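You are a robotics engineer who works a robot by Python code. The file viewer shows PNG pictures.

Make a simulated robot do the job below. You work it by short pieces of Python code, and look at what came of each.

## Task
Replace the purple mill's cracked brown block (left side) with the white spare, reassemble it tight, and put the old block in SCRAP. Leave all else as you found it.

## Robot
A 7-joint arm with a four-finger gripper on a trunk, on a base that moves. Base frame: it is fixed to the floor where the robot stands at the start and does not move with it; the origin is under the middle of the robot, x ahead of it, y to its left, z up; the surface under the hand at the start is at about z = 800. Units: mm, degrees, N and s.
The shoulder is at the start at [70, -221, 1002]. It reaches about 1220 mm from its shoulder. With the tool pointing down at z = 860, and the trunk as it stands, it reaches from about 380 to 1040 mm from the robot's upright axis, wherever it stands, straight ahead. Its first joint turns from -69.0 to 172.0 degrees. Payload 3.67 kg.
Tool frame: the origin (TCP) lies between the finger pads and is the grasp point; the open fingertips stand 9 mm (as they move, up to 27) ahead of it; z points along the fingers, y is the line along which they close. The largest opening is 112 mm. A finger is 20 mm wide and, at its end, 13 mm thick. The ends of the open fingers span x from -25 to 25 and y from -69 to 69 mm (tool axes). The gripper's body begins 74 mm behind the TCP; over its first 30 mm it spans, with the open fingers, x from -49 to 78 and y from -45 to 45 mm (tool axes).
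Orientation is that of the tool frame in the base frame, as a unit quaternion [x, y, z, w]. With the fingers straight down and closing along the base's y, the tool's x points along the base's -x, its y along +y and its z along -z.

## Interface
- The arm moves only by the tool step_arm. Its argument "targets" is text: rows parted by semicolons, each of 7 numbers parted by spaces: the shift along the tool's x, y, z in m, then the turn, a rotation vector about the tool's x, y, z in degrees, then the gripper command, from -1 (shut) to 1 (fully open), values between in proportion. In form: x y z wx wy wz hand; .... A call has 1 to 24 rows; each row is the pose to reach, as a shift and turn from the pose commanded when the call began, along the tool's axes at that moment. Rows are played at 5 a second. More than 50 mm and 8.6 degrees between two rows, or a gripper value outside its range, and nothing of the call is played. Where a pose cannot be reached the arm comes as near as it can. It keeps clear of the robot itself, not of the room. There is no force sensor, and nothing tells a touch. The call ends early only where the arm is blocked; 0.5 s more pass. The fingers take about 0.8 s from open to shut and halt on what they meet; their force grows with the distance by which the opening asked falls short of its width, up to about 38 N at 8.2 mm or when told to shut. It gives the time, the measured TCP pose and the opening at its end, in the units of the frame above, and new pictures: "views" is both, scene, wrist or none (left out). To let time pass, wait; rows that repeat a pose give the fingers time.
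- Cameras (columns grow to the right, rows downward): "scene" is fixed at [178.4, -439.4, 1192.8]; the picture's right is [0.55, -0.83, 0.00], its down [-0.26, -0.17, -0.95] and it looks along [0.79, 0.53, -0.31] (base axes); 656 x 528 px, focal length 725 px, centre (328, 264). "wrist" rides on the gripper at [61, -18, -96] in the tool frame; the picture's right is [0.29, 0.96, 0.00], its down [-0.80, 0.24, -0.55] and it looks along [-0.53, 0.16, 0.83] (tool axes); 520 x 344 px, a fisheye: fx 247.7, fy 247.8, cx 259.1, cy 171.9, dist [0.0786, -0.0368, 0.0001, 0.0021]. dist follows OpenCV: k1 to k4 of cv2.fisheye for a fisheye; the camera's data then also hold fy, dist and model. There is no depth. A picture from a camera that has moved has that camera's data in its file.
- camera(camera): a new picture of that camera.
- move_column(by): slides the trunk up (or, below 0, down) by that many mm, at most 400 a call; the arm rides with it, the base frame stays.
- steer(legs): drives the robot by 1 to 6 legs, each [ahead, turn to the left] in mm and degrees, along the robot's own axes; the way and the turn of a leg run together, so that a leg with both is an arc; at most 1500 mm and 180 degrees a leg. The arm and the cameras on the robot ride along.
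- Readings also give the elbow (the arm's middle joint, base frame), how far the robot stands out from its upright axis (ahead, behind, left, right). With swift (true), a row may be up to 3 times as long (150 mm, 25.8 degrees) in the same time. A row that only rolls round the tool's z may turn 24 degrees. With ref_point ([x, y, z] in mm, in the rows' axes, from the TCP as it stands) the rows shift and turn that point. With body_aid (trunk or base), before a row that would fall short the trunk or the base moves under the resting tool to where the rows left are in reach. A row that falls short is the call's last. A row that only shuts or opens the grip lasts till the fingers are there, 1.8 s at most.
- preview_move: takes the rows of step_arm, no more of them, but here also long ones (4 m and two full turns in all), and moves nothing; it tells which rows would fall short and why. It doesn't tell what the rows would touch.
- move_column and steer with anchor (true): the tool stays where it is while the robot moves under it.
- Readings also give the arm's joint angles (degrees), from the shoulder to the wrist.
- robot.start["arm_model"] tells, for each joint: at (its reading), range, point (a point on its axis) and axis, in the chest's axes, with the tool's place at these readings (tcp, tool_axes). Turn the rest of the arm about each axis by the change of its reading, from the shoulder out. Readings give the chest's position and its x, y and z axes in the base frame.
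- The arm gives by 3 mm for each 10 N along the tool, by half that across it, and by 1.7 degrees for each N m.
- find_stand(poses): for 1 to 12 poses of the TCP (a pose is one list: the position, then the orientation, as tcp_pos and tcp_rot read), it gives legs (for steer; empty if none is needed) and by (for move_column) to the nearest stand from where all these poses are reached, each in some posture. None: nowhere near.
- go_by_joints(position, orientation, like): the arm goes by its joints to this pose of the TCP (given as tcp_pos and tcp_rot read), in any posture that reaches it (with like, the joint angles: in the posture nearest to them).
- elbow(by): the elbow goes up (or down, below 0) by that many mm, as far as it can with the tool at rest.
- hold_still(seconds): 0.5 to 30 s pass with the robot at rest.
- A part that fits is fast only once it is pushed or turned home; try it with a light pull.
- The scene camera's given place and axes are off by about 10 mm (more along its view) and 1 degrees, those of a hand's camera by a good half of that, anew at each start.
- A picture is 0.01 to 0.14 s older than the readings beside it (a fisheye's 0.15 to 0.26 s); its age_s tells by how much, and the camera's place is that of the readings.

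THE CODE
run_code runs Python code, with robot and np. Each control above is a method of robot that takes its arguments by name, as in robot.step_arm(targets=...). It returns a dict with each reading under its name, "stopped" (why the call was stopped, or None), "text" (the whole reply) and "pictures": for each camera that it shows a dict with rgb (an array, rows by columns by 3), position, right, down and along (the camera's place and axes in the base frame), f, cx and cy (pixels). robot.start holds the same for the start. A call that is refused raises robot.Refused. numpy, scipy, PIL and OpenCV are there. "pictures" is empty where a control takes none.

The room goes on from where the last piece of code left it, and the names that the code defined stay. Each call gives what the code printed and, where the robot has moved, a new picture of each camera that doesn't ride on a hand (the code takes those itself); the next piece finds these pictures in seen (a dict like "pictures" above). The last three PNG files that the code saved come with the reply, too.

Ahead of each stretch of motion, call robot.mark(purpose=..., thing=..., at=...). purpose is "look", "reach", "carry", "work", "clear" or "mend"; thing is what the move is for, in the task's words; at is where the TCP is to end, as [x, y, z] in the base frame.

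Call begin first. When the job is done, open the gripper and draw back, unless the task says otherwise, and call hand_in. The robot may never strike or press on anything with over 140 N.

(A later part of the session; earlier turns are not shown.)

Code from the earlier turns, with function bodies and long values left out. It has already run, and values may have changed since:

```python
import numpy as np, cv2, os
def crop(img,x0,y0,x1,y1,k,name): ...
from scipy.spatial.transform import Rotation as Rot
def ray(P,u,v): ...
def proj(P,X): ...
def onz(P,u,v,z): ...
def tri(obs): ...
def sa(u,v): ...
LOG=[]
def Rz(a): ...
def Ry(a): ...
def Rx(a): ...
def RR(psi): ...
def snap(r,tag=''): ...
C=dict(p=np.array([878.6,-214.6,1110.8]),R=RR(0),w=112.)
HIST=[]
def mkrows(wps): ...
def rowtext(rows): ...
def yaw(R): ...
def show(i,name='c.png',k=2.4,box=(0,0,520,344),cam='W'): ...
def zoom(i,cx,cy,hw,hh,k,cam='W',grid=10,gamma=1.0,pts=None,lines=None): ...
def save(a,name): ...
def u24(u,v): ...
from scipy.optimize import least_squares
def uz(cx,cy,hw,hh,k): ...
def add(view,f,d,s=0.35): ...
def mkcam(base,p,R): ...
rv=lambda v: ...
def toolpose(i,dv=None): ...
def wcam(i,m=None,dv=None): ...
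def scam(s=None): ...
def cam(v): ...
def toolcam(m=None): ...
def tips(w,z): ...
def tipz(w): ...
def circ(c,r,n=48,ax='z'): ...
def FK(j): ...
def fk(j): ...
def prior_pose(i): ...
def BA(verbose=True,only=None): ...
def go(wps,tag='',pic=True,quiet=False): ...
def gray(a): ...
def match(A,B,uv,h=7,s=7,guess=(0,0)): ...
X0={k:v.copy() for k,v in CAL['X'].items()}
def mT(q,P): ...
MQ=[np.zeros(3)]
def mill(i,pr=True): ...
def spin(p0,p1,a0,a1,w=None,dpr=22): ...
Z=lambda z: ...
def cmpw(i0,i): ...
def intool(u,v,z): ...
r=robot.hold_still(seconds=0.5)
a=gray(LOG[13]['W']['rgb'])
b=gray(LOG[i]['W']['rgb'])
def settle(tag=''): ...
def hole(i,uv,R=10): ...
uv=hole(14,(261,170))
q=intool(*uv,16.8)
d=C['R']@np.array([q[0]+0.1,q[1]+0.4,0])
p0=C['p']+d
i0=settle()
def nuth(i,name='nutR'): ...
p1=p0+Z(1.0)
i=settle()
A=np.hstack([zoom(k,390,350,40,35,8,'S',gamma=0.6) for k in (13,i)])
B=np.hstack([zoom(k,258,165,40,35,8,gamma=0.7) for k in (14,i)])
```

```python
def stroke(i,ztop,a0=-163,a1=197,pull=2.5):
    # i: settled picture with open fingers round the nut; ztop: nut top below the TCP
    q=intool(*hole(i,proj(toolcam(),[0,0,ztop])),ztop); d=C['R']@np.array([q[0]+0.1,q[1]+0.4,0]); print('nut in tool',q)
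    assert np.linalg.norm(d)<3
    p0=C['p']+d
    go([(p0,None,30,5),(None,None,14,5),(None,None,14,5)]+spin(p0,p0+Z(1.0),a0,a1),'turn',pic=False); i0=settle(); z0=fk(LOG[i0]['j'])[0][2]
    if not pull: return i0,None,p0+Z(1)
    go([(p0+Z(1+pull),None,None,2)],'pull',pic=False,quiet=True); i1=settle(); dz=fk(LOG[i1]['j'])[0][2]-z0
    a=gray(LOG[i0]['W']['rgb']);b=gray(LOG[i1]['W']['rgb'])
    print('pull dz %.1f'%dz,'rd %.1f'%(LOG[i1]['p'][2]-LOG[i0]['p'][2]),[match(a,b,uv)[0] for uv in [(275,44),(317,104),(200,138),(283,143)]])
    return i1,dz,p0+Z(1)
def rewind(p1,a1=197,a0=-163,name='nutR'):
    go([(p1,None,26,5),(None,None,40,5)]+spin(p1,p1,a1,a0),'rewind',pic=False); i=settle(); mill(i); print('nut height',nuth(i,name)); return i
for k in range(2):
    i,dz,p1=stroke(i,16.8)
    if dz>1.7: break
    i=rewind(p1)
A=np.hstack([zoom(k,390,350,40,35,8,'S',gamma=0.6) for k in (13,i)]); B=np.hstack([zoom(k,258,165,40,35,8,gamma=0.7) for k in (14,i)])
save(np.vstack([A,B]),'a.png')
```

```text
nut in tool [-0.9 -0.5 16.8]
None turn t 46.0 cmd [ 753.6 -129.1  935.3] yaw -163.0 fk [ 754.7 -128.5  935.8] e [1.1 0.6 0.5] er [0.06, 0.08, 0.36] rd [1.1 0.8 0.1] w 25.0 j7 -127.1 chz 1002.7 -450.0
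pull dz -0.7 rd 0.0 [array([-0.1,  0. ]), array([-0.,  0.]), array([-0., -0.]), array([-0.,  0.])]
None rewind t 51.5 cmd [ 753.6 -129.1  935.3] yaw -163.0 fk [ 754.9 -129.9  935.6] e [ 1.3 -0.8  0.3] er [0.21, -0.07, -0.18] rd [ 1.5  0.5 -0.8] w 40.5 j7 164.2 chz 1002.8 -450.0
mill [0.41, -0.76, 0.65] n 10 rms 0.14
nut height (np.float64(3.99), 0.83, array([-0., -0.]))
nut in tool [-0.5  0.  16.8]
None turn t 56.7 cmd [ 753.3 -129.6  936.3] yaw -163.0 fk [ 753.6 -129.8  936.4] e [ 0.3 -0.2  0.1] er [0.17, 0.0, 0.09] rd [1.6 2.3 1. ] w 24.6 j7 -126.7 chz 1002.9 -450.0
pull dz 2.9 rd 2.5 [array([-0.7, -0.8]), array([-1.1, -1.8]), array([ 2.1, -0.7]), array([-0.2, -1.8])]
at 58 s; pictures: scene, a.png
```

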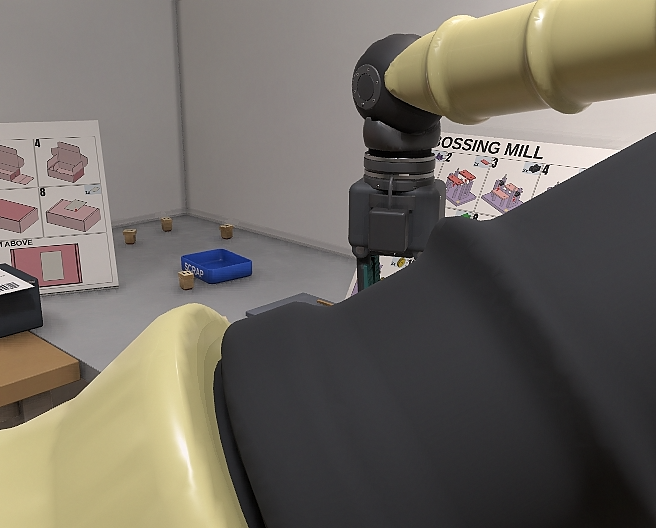

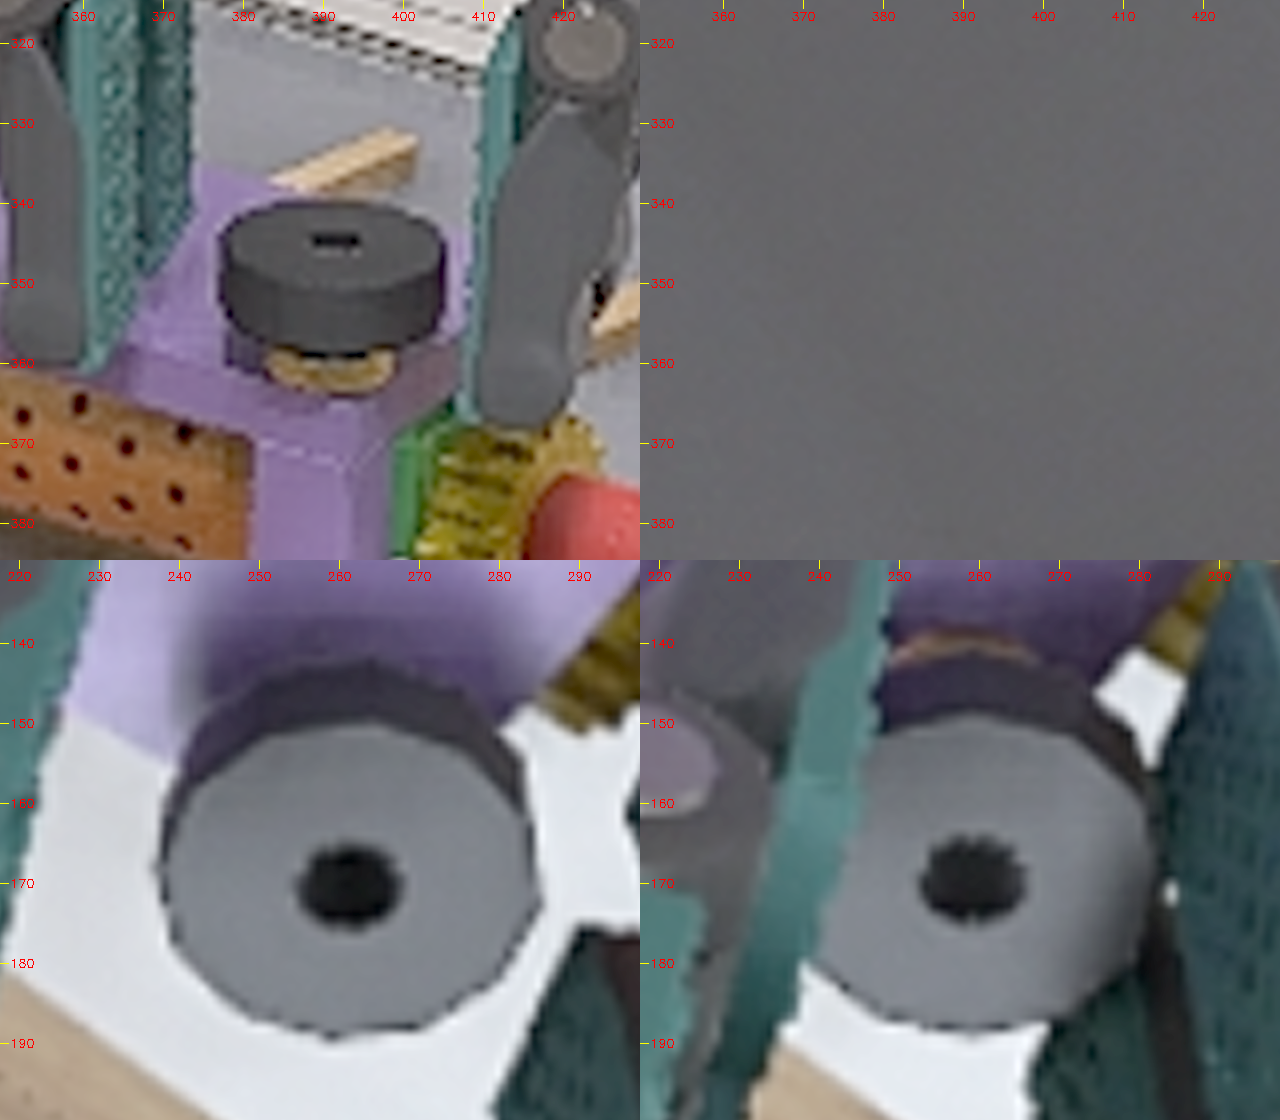

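```python
PN={}
robot.mark(purpose='carry',thing="the purple mill's right nut",at=[745,-250,832])
go([([753.3,-129.6,958],None,None,7),([750,-190,965],120,None,25,20),([745,-245,915],30,None,25,20),([745,-250,845],0,None,20,20)],'over table',pic=False); i=settle()
show(i,'a.png'); save(zoom(i,450,430,120,90,5,'S',gamma=0.7),'b.png'); print(C['last']['joint angles'])
```

```text
Traceback (most recent call last):
  File "code30", line 4, in <module>
    go([([753.3,-129.6,958],None,None,7),([750,-190,965],120,None,25,20),([745,-245,915],30,None,25,20),([745,-250,845],0,None,20,20)],'over table',pic=False); i=settle()
    ~~^^^^^^^^^^^^^^^^^^^^^^^^^^^^^^^^^^^^^^^^^^^^^^^^^^^^^^^^^^^^^^^^^^^^^^^^^^^^^^^^^^^^^^^^^^^^^^^^^^^^^^^^^^^^^^^^^^^^^^^^^^^^^^^^^^^^^^^^^^^^^^^^^^^^^^^^
  File "code16", line 57, in go
    r=robot.step_arm(targets=rowtext(ch),views='none')
Refused: row 4 steps farther than a row can; nothing moved
at 58 s; pictures: scene
```

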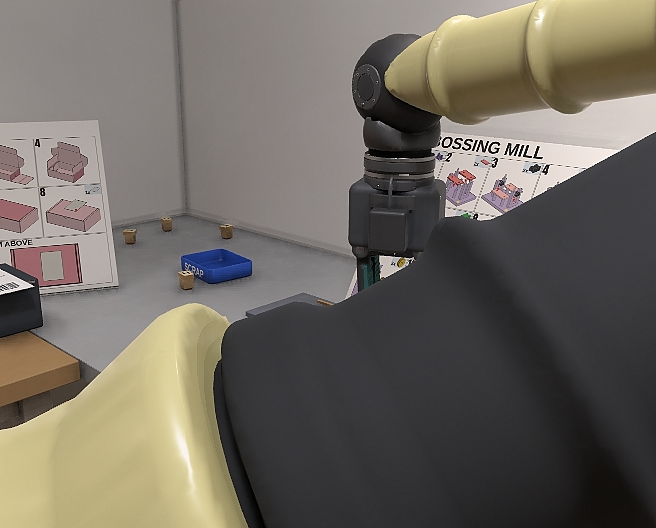

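```python
def go(wps,tag='',pic=True,quiet=False,swift=False):
    rows=mkrows(wps)
    for k in range(0,len(rows),24):
        ch=rows[k:k+24]
        kw=dict(swift=True) if swift else {}
        r=robot.step_arm(targets=rowtext(ch),views='none',**kw)
        C['last']=r
        if r['stopped']:
            print('STOPPED',r['text']); C['ch']=ch; raise RuntimeError('stopped')
        C['p'],C['R'],C['w']=ch[-1][0].copy(),ch[-1][1].copy(),ch[-1][2]
    if pic: r=robot.hold_still(seconds=0.5)
    p,Rm=fk(r['joint angles']); e=p-C['p']; er=Rot.from_matrix(Rm@C['R'].T).as_rotvec(degrees=True); C['e']=e; C['er']=er
    HIST.append((tag,C['p'].copy(),C['R'].copy(),C['w'],r['tcp_pos'],r['tcp_rot'],r['gripper_width'],r['joint angles'],r['chest position']))
    i=None
    if pic:
        i=snap(r,tag); LOG[i]['cp']=C['p'].copy(); LOG[i]['cR']=C['R'].copy()
    if not quiet: print(i,tag,'t',r['time'],'cmd',C['p'],'yaw %.1f'%yaw(C['R']),'fk',p,'e',e,'er',np.round(er,2).tolist(),'rd',np.array(r['tcp_pos'])-C['p'],'w',r['gripper_width'],'j7',r['joint angles'][6],'chz',r['chest position'][2],r['trunk travel left (down, up)'][0])
    return i
robot.mark(purpose='carry',thing="the purple mill's right nut",at=[745,-250,832])
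i=go([([753.3,-129.6,960],None,None,6),([750,-190,965],125,None,25,15),([745,-245,915],45,None,25,15),([745,-250,845],0,None,20,15)],'over table',swift=True)
show(i,'a.png'); save(zoom(i,450,430,120,90,5,'S',gamma=0.7),'b.png'); print(C['last']['joint angles'])
```

```text
24 over table t 63.1 cmd [ 745. -250.  845.] yaw 0.0 fk [ 746.3 -249.9  845.9] e [1.3 0.1 0.9] er [-0.14, -0.37, 0.32] rd [0.6 1.4 0.5] w 24.6 j7 55.8 chz 1001.4 -450.0
[146.7, 45.0, 29.2, 128.3, -66.6, -58.8, 56.0]
at 63 s; pictures: scene, a.png, b.png
```

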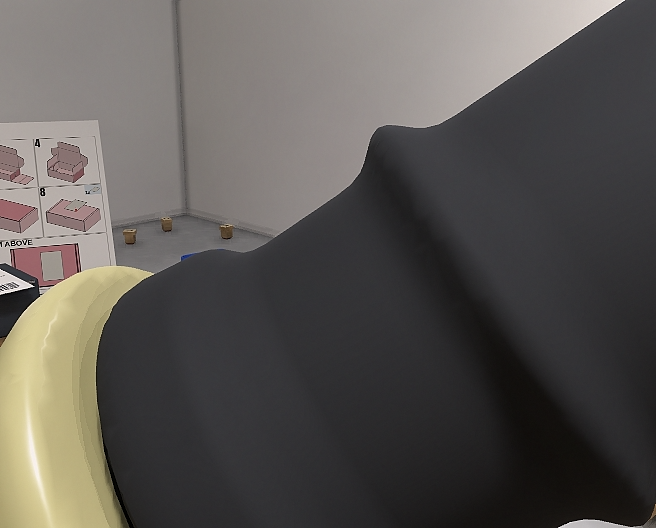

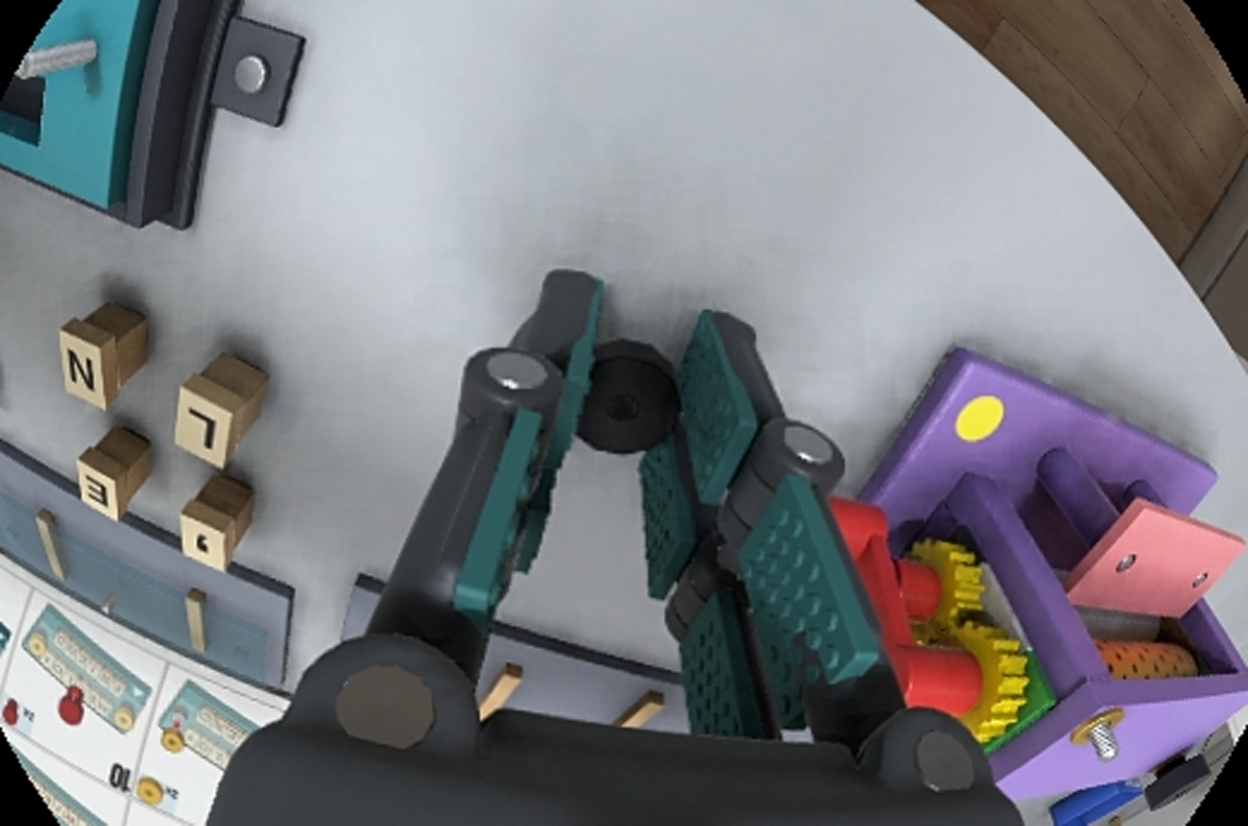

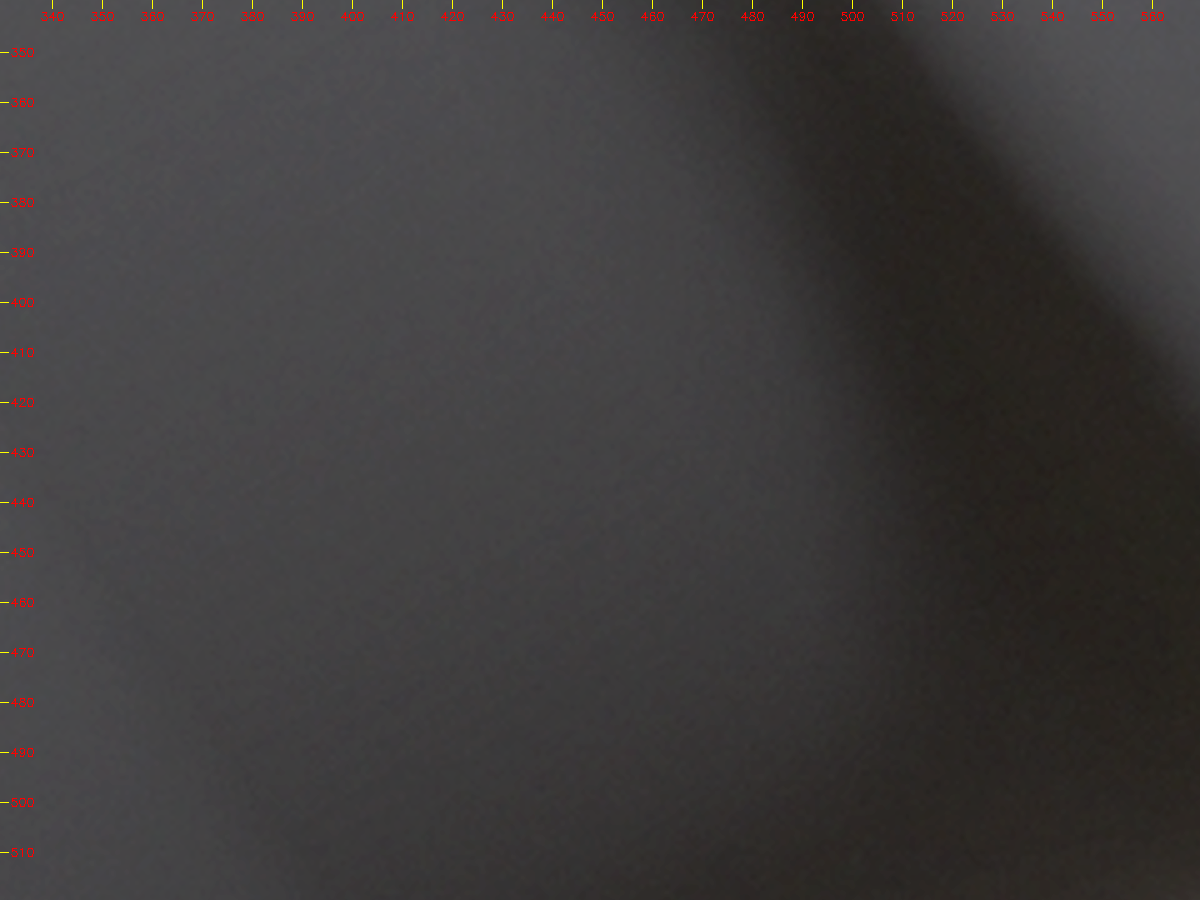

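```python
i=go([([745,-250,835],None,None,5),([745,-250,831.5],None,None,2)],'nutR touch')
save(np.hstack([zoom(k,258,150,60,60,5,gamma=0.6) for k in (24,i)]),'a.png')
save(zoom(i,420,260,100,84,6,gamma=0.8),'b.png')
a=gray(LOG[24]['W']['rgb']);b=gray(LOG[i]['W']['rgb']); print(match(a,b,(258,184)),match(a,b,(258,169)))
```

```text
25 nutR touch t 64.6 cmd [ 745.  -250.   831.5] yaw 0.0 fk [ 745.6 -249.9  830.8] e [ 0.6  0.1 -0.7] er [-0.17, -0.32, 0.36] rd [ 0.3  1.3 -0.1] w 24.6 j7 56.5 chz 1001.4 -450.0
(array([0.2, 0.1]), np.float32(0.9981139)) (array([-0. ,  0.2]), np.float32(0.97240716))
at 65 s; pictures: scene, a.png, b.png
```

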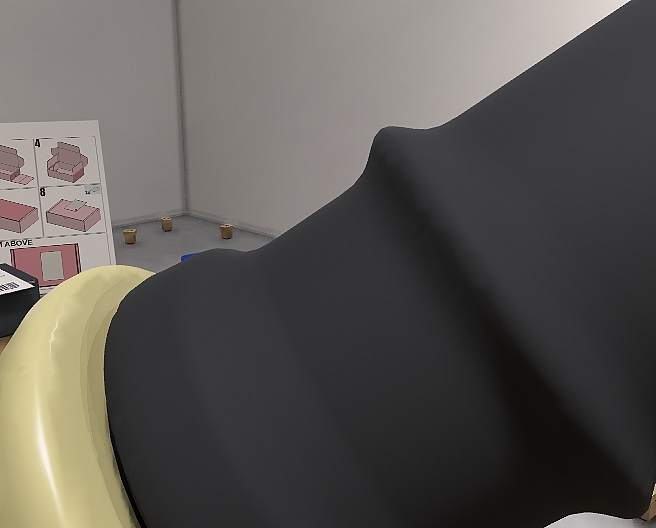

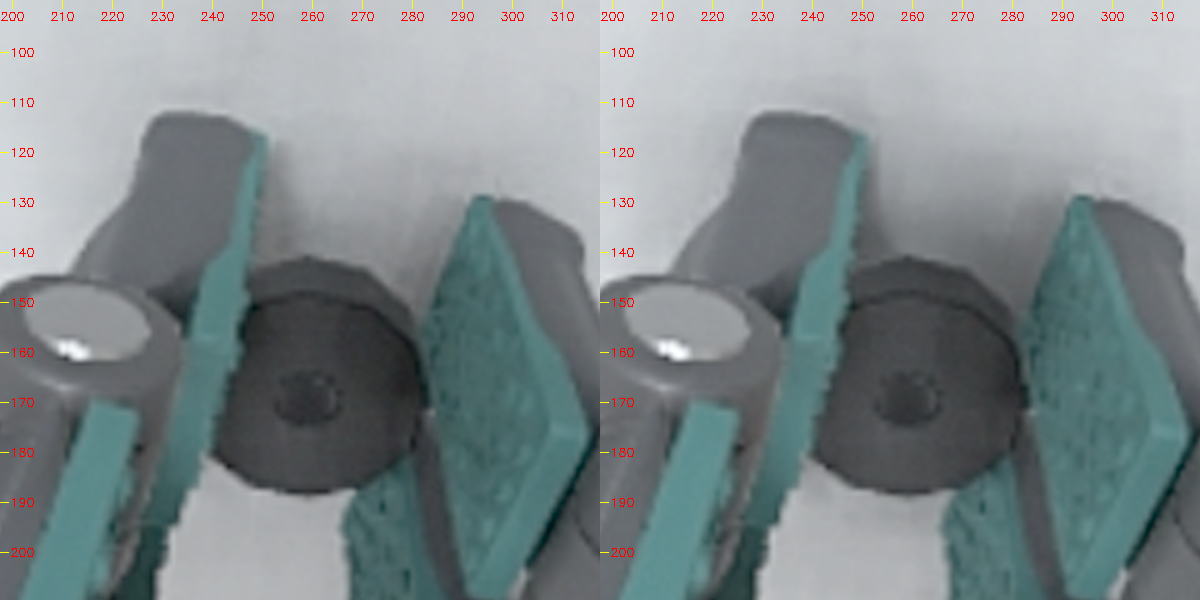

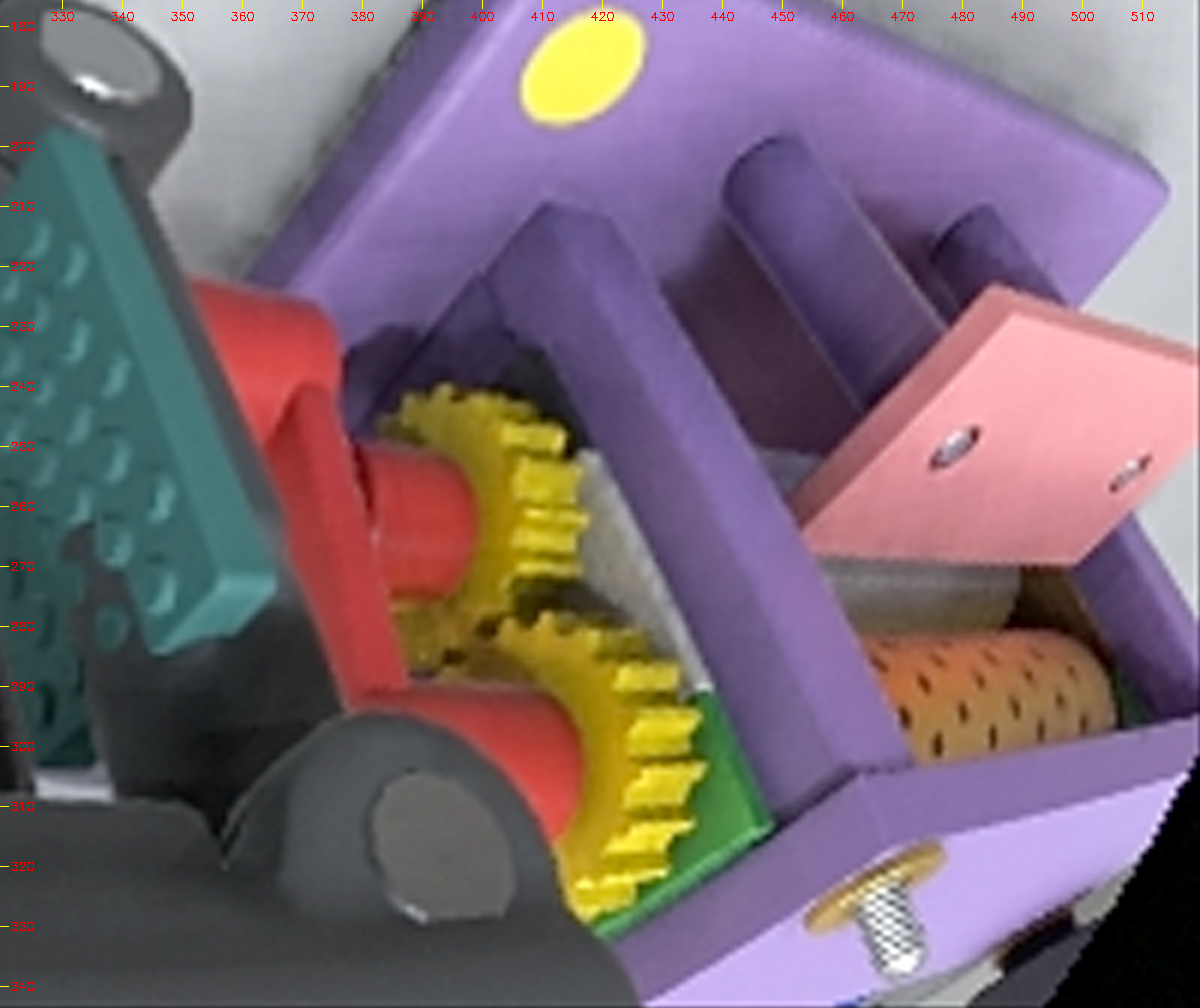

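```python
save(np.hstack([zoom(25,405,165,30,30,10,gamma=0.7),zoom(21,392,470,30,30,10,'S',gamma=0.7)]),'a.png')
f=uz(420,260,100,84,6)
for n,p in dict(dot=(584,66),pFR=(954,446),pFL=(1130,473),tFRo=(1017,306)).items():
    print(n,np.array(f(*p)),proj(wcam(25),mT(MQ[0],X0[n])))
print([ (k,LOG[k]['tag']) for k in range(14,26)])
```

```text
dot [416.9 186.6] [418.8 189. ]
pFR [478.6 249.9] [480.4 252.8]
pFL [507.9 254.4] [509.3 256.6]
tFRo [489.1 226.6] [490.5 230. ]
[(14, 'held'), (15, ''), (16, ''), (17, ''), (18, ''), (19, ''), (20, ''), (21, ''), (22, ''), (23, ''), (24, 'over table'), (25, 'nutR touch')]
at 65 s; pictures: a.png
```

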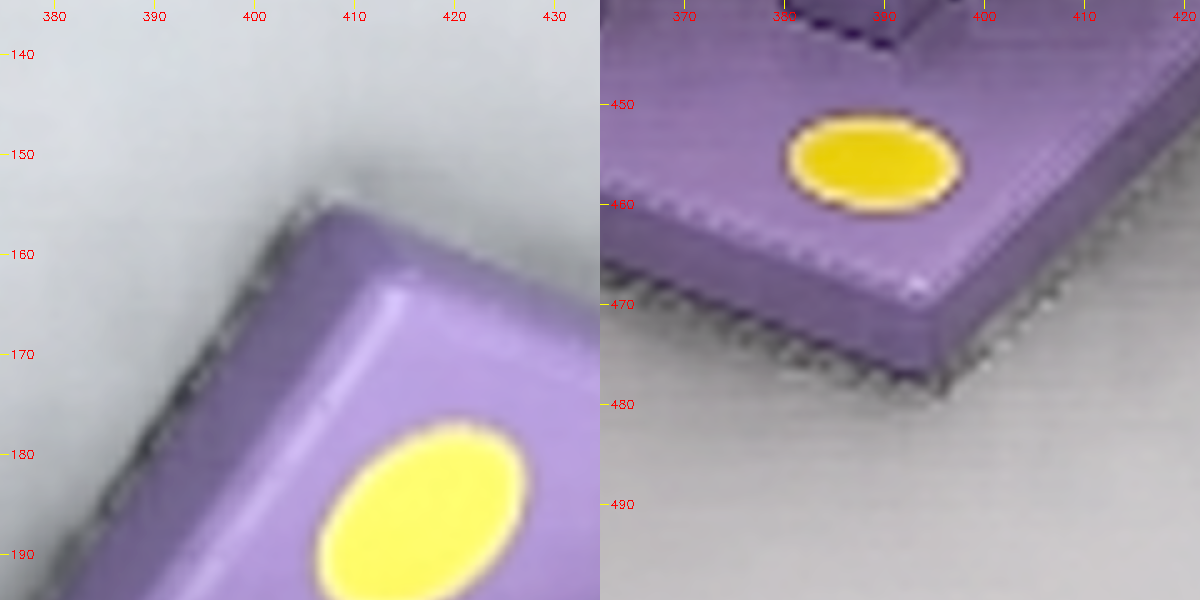

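```python
def blob(i,uv,kind,R=14,camk='W'):
    a=LOG[i][camk]['rgb'].astype(np.float32); u,v=int(round(uv[0])),int(round(uv[1]))
    if u-R<0 or v-R<0 or u+R>=a.shape[1] or v+R>=a.shape[0]: return None
    a=a[v-R:v+R+1,u-R:u+R+1]; yy,xx=np.mgrid[-R:R+1,-R:R+1]; ins=xx**2+yy**2<=R*R
    if kind=='dot': s=(a[...,0]+a[...,1])/2-a[...,2]
    else: s=-(a[...,0]-a[...,1])
    s=cv2.GaussianBlur(s,(0,0),0.5); bg=np.median(s[ins&(xx**2+yy**2>(R-2)**2)]); hi=s[ins].max()
    if hi-bg<25: return None
    w=np.clip((s-bg)/(hi-bg)*3-0.9,0,1)*ins
    return np.array([u+(w*xx).sum()/w.sum(),v+(w*yy).sum()/w.sum()])
def pnp(i,obs,pr=True,q=None):
    q=MQ[0] if q is None else q
    Ps=np.array([mT(q,X0[n]) for n in obs]); U=np.array(list(obs.values()))
    o=least_squares(lambda d:np.concatenate([(proj(wcam(i,dv=d),Ps)-U).ravel()/0.3,d[:3]/3,d[3:]/0.12]),np.zeros(6))
    if pr: print(i,'dv',o.x.round(2).tolist(),'tool',toolpose(i,o.x)[0],'res',(o.fun[:-6]*0.3).round(1).tolist())
    return o.x
def auto(i,names=('dot','pFR','pFL','pBR','pBL'),R=None):
    ob={}
    for n in names:
        uv=proj(wcam(i),mT(MQ[0],X0[n])); b=blob(i,uv,'dot' if n=='dot' else 'pin',R=(18 if n=='dot' else 9))
        if b is not None: ob[n]=b
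    return ob
for k in (24,25):
    ob=auto(k,('dot','pFR','pFL')); print(ob); pnp(k,ob)
```

```text
{'dot': array([407.7, 173.9]), 'pFR': array([468.9, 234. ]), 'pFL': array([504.9, 245.5])}
24 dv [2.14, 6.43, -2.67, -0.5, 0.07, -0.1] tool [ 748.5 -243.4  843.2] res [-0.2, -0.7, 2.0, 2.3, -2.4, -2.0]
{'dot': array([416.6, 186.8]), 'pFR': array([478.6, 250.2]), 'pFL': array([512.5, 260.3])}
25 dv [2.49, 6.17, -1.18, -0.61, 0.04, 0.07] tool [ 748.1 -243.7  829.7] res [-0.3, -0.4, 1.8, 2.7, -2.1, -2.8]
at 65 s; pictures: none, as the robot has not moved
```

```python
pnp(24,dict(dot=(407.7,173.9),pFR=(468.9,234.)))
pnp(25,dict(dot=(416.6,186.8),pFR=(478.6,250.2)))
pnp(25,dict(dot=(416.6,186.8),pFR=(478.6,250.2),pFL=(507.9,254.4),tFRo=(489.1,226.6)))
for k,q in ((8,np.zeros(3)),): 
    ob=auto(k,('dot','pFR','pFL')); print(ob); pnp(k,ob,q=q)
Pc=onz(scam(),393.7,468.8,813.0); print(Pc, proj(scam(),Pc+np.array([-0.7,-0.7,-10])),proj(scam(),Pc+np.array([-0.7,-0.7,-12])))
```

```text
24 dv [-0.15, 0.83, 1.36, 0.02, 0.03, -0.02] tool [ 746.2 -249.   847.3] res [0.1, -0.1, -0.1, 0.1]
25 dv [0.07, 0.89, 1.98, 0.02, 0.02, -0.02] tool [ 745.7 -249.   832.8] res [0.1, -0.1, -0.1, 0.1]
25 dv [0.47, 1.23, 1.68, 0.05, 0.07, 0.0] tool [ 746.1 -248.7  832.5] res [0.2, -0.4, 0.2, -0.1, 0.1, -0.0, -0.5, 0.4]
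{'dot': array([252.5,  78.4]), 'pFR': array([300.6, 120.9]), 'pFL': array([361.7, 143.2])}
8 dv [0.54, 1.22, 0.77, 0.24, 0.21, -0.74] tool [ 753.3 -126.9  933. ] res [0.8, -1.3, 0.4, -1.3, -1.4, 2.6]
[ 713.2 -157.3  813. ] [393.7 478.7] [393.6 480.5]
at 65 s; pictures: none, as the robot has not moved
```

```python
robot.mark(purpose='clear',thing="the purple mill's right nut",at=[745,-250,900])
i=go([([745,-250,830],None,None,2),(None,None,26,2),(None,None,40,2)],'nutR left')
PN['R']=dict(cmd=C['p'].copy(),view=i)
print(intool(*hole(i,(258,169)),16.8))
nL=mT(MQ[0],X0['nutL']); print(nL)
robot.mark(purpose='reach',thing="the purple mill's left nut",at=[nL[0],nL[1],932])
i=go([([745,-250,870],None,None,14),([750,-235,945],-30,None,30,15),([780,-90,975],-110,44,35,15),([nL[0],nL[1],960],-163,None,25,15),([nL[0],nL[1]+0.5,936],None,None,8)],'nutL pre',swift=True)
mill(i); print(C['last']['joint angles'])
P=wcam(i)
save(zoom(i,260,130,130,110,5,lines=[proj(P,circ(nL,13))],gamma=0.7),'a.png')
save(zoom(i,390,400,150,110,4.5,'S',gamma=0.7),'b.png')
```

```text
26 nutR left t 65.9 cmd [ 745. -250.  830.] yaw 0.0 fk [ 745.6 -250.2  829.6] e [ 0.6 -0.2 -0.4] er [0.27, -0.11, -0.05] rd [0.6 0.4 0.3] w 39.4 j7 56.5 chz 1001.4 -450.0
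[ 1.4  0.6 16.8]
[793.6 -20.1 915. ]
27 nutL pre t 70.9 cmd [793.6 -19.6 936. ] yaw -163.0 fk [795.  -19.9 936.9] e [ 1.3 -0.3  0.9] er [0.12, -0.02, 0.05] rd [0.7 1.6 1.6] w 43.6 j7 172.1 chz 1001.2 -450.0
mill [0.22, -0.92, 0.83] n 10 rms 0.15
[162.3, -14.1, 14.1, 114.3, 12.4, -45.5, 172.1]
at 71 s; pictures: scene, a.png, b.png
```

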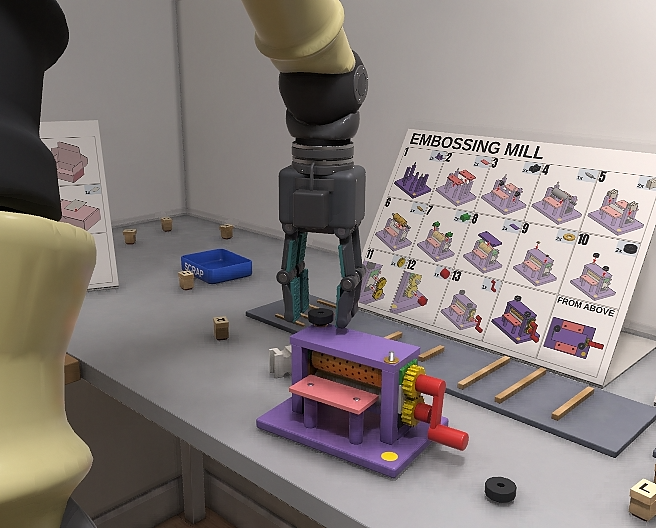

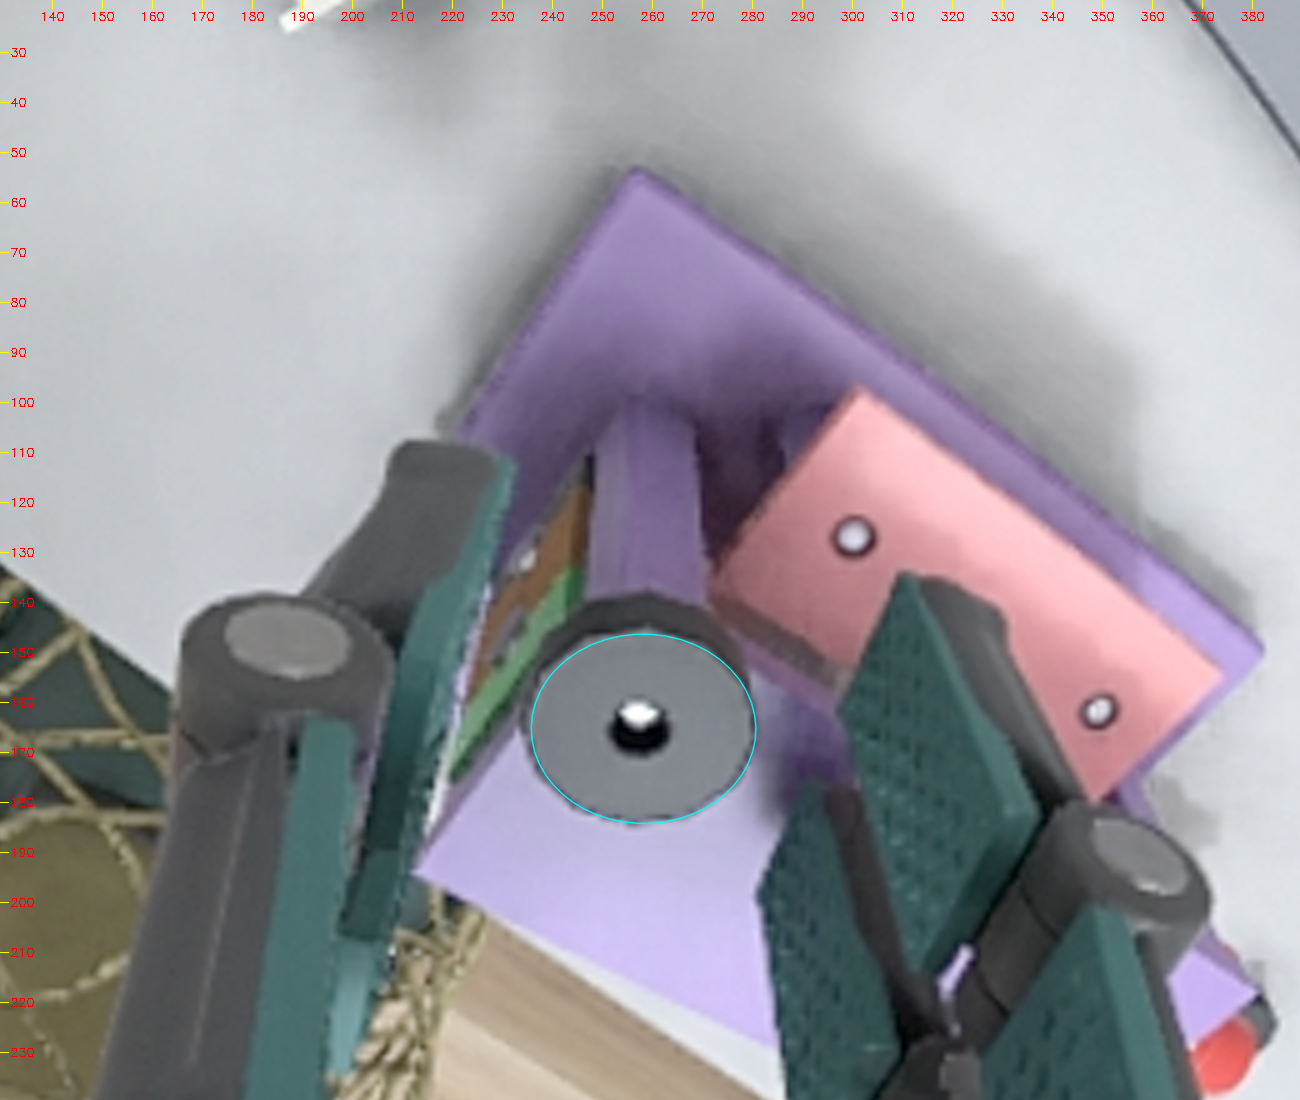

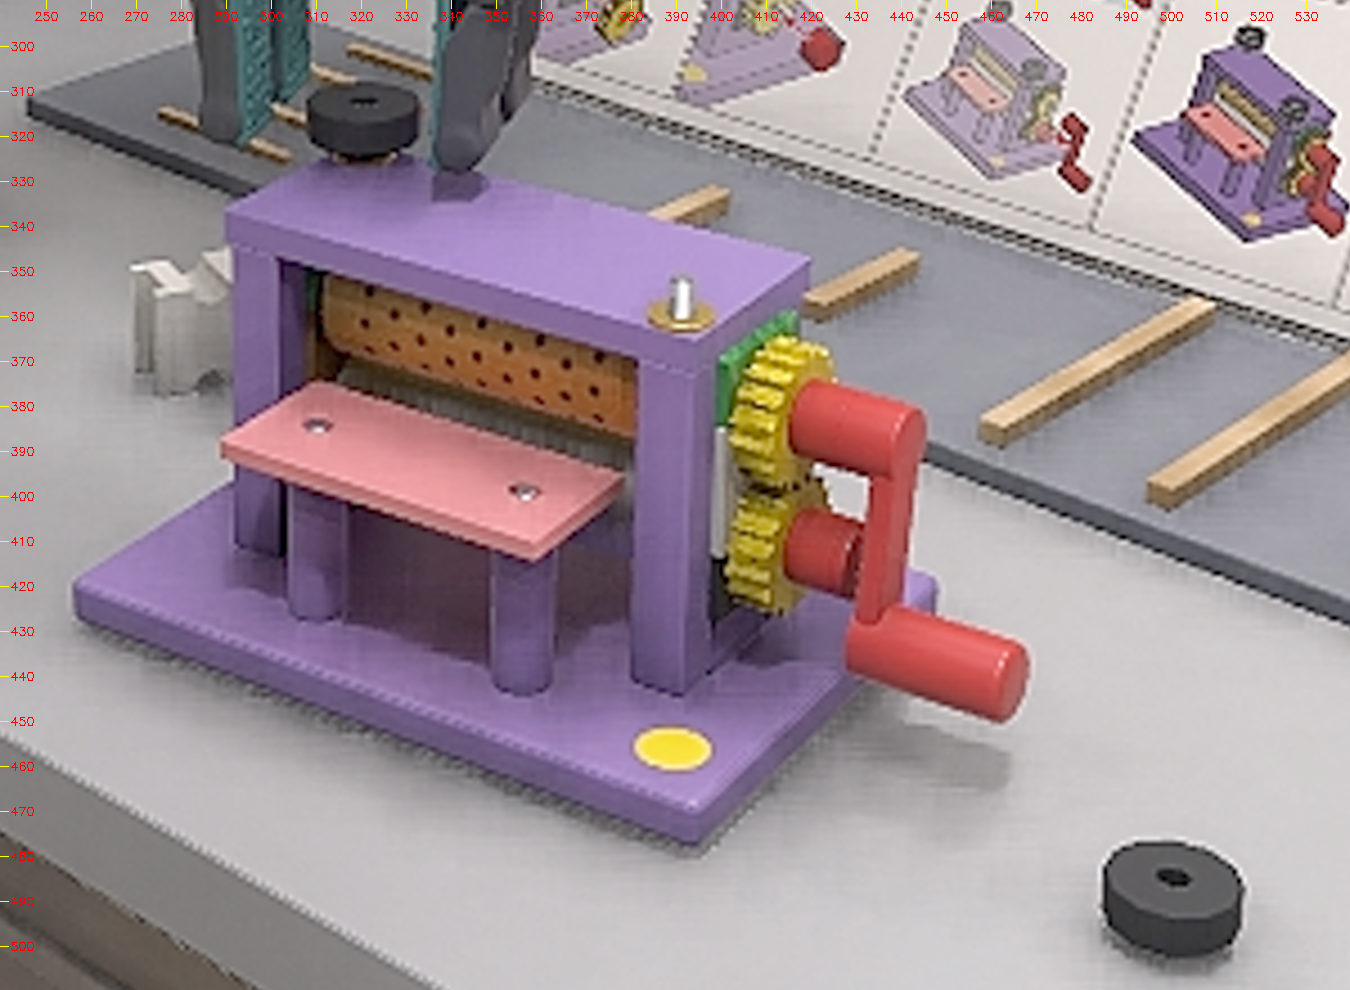

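```python
print('nutR top z',[ (z,onz(scam(),500.3,484.5,z)) for z in (810,812,814)])
print(pnp(27,auto(27,('pBL','pBR'))))
q=intool(*hole(27,(257.5,165)),22.2); print(q)
d=C['R']@np.array([q[0]+0.1,q[1]+0.4,0]); p0=C['p']+d; p0[2]=931.2
i=go([(p0,-155,36,3)],'nutL down')
robot.mark(purpose='work',thing="the purple mill's left nut",at=[793.6,-20,933])
i,dz,p1=stroke(i,17.0,-155,205,pull=0)
show(i,'a.png'); print(C['last']['joint angles'])
```

```text
nutR top z [(810, array([ 749.3, -248. ,  810. ])), (812, array([ 746.4, -248.9,  812. ])), (814, array([ 743.5, -249.9,  814. ]))]
27 dv [-0.0, -0.13, 0.68, -0.0, -0.0, -0.0] tool [795.  -20.  937.6] res [-0.0, -0.0, 0.0, 0.0]
[-0.  -0.1  0.7 -0.  -0.  -0. ]
[-1.2 -0.7 22.2]
28 nutL down t 72.2 cmd [792.5 -19.7 931.2] yaw -155.0 fk [794.4 -19.8 931.8] e [ 1.9 -0.1  0.6] er [0.15, 0.11, -0.19] rd [2.  1.1 2. ] w 35.6 j7 166.7 chz 1001.2 -450.0
nut in tool [-0.3 -0.9 17. ]
None turn t 76.9 cmd [792.1 -19.3 932.2] yaw -155.0 fk [793.7 -18.7 932.5] e [1.6 0.6 0.3] er [0.22, -0.22, 0.42] rd [1.5 0.2 1.1] w 24.7 j7 -128.7 chz 1001.6 -450.0
[119.0, 32.9, 74.4, 114.7, -67.7, -80.9, -128.7]
at 77 s; pictures: scene, a.png
```

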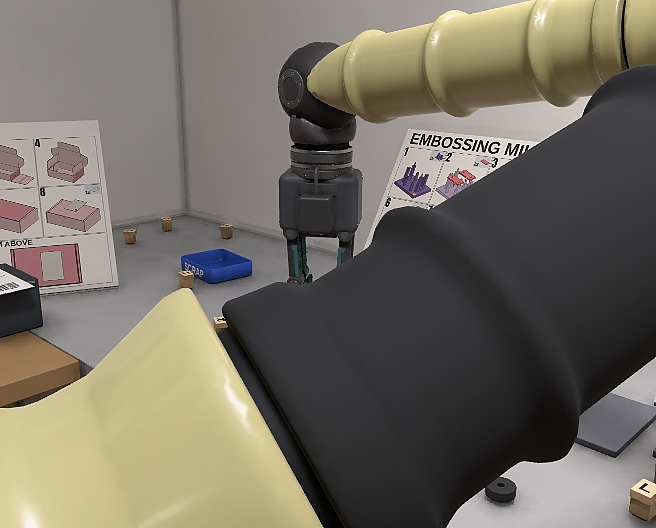

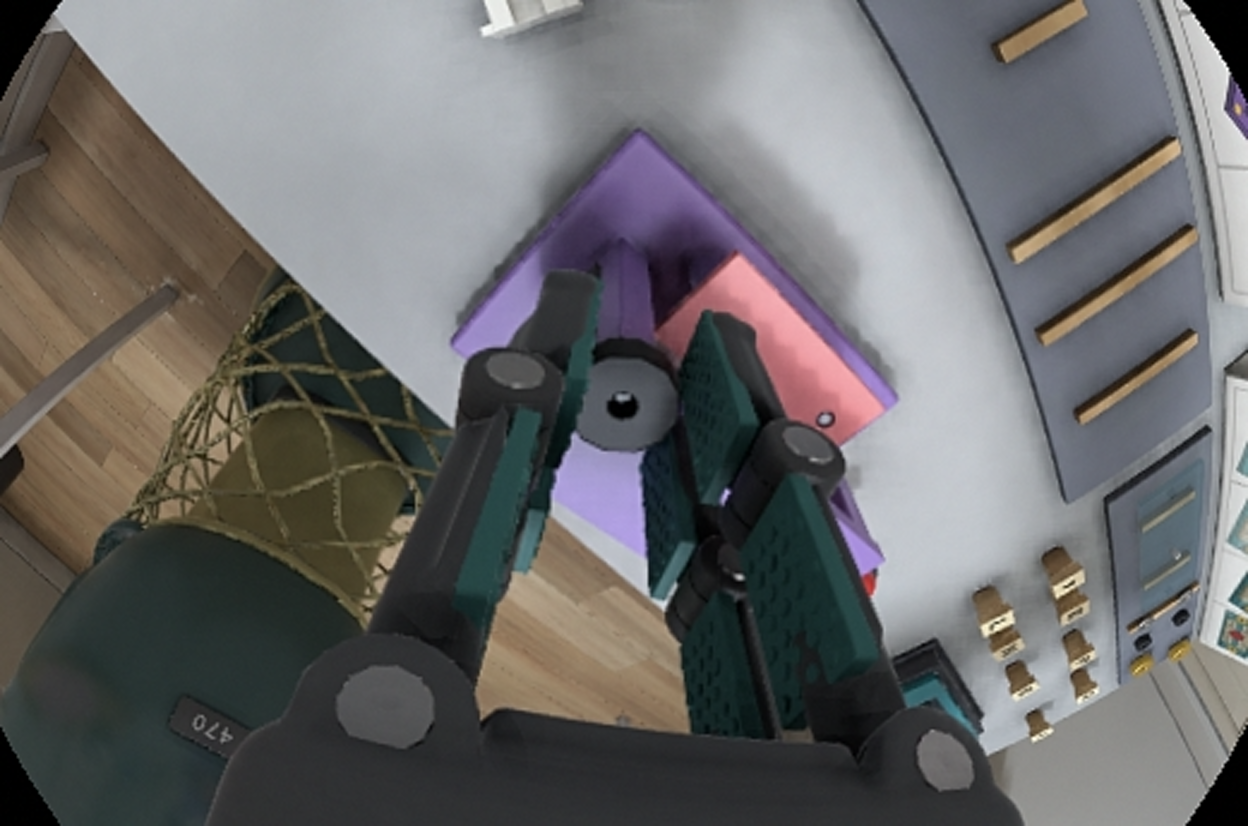

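```python
a1=205
for k in range(3):
    a0=a1-356
    i=rewind(p1,a1,a0,'nutL')
    assert abs(MQ[0][2])<3
    a1=a0+360
    i,dz,p1=stroke(i,17.0,a0,a1,pull=0)
a0=a1-356
i=rewind(p1,a1,a0,'nutL')
A=np.hstack([zoom(k,320,318,40,35,8,'S',gamma=0.6) for k in (28,i)]); B=np.hstack([zoom(k,258,165,40,35,8,gamma=0.7) for k in (28,i)])
save(np.vstack([A,B]),'a.png')
```

```text
None rewind t 81.5 cmd [792.1 -19.3 932.2] yaw -151.0 fk [792.8 -19.  931.9] e [ 0.7  0.3 -0.3] er [0.29, 0.11, -0.21] rd [1.4 0.9 0. ] w 40.4 j7 165.6 chz 1001.7 -450.0
mill [0.2, -0.9, 0.86] n 10 rms 0.17
nut height (np.float64(0.84), 0.92, array([0.6, 0. ]))
nut in tool [ 0.5  0.8 17. ]
None turn t 86.5 cmd [793.1 -20.1 933.2] yaw -151.0 fk [793.7 -19.7 931.6] e [ 0.5  0.4 -1.6] er [0.07, 0.08, 0.36] rd [ 2.4  0.8 -0.6] w 24.0 j7 -132.5 chz 1002.7 -450.0
None rewind t 91.3 cmd [793.1 -20.1 933.2] yaw -147.0 fk [793.7 -19.5 933.2] e [0.6 0.5 0. ] er [0.13, 0.14, -0.13] rd [1.8 1.9 0.3] w 39.6 j7 164.7 chz 1001.9 -450.0
mill [0.68, -1.18, 0.48] n 10 rms 0.18
nut height (np.float64(1.77), 0.91, array([0.8, 0. ]))
nut in tool [-0.1 -0.  17. ]
None turn t 96.5 cmd [793.4 -20.4 934.2] yaw -147.0 fk [794.1 -19.6 933.4] e [ 0.7  0.8 -0.8] er [0.18, 0.08, 0.52] rd [ 1.6  2.4 -0.2] w 23.9 j7 -136.5 chz 1003.2 -450.0
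None rewind t 101.1 cmd [793.4 -20.4 934.2] yaw -143.0 fk [794.  -20.9 933.6] e [ 0.6 -0.5 -0.6] er [0.01, -0.06, -0.19] rd [ 0.6 -0.2 -0.3] w 40.4 j7 163.7 chz 1001.8 -450.0
mill [0.77, -1.27, 0.41] n 10 rms 0.22
nut height (np.float64(2.84), 0.92, array([0.4, 0. ]))
nut in tool [ 0.2  0.4 17. ]
None turn t 106.3 cmd [794.1 -20.8 935.2] yaw -143.0 fk [794.9 -20.2 934.6] e [ 0.9  0.7 -0.6] er [0.02, 0.16, 0.23] rd [ 0.3  0.4 -0.2] w 23.9 j7 -140.1 chz 1000.7 -450.0
None rewind t 111.4 cmd [794.1 -20.8 935.2] yaw -139.0 fk [795.3 -20.5 935. ] e [ 1.3  0.4 -0.2] er [-0.09, -0.19, -0.12] rd [ 0.6 -0.1 -0.3] w 39.8 j7 162.6 chz 1000.8 -450.0
mill [1.02, -1.41, 0.24] n 10 rms 0.19
nut height (np.float64(3.84), 0.9, array([0.2, 0. ]))
at 112 s; pictures: scene, a.png
```

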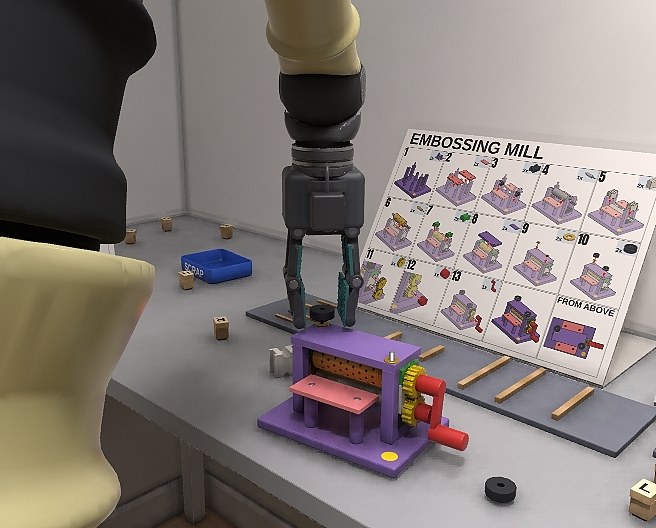

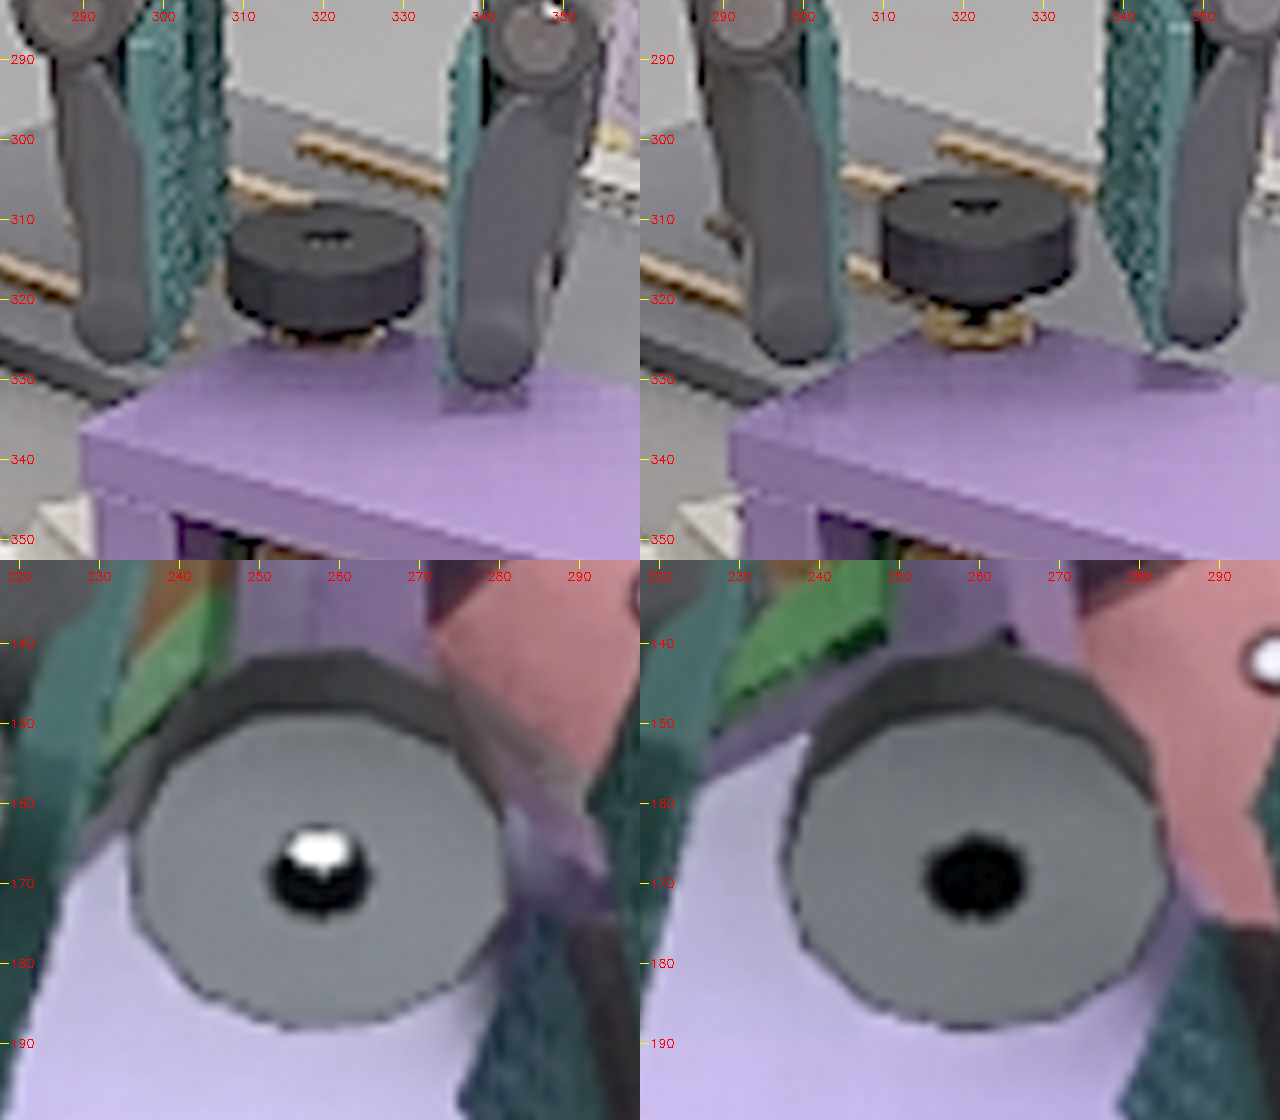

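```python
a1=a0+360
i,dz,p1=stroke(i,17.0,a0,a1,pull=2.5)
save(np.hstack([zoom(k,258,150,60,60,5,gamma=0.7) for k in (i-1,i)]),'a.png')
```

```text
nut in tool [-0.1  0.2 17. ]
None turn t 116.6 cmd [794.5 -21.3 936.2] yaw -139.0 fk [795.3 -21.1 937.9] e [0.8 0.2 1.7] er [0.29, -0.18, -0.08] rd [0.9 1.1 1.3] w 24.2 j7 -143.6 chz 1000.4 -450.0
pull dz 0.8 rd 1.5 [array([-0.3, -0.5]), array([ 0.1, -1.8]), array([ 1. , -0.1]), array([ 0. , -0.1])]
at 118 s; pictures: scene, a.png
```

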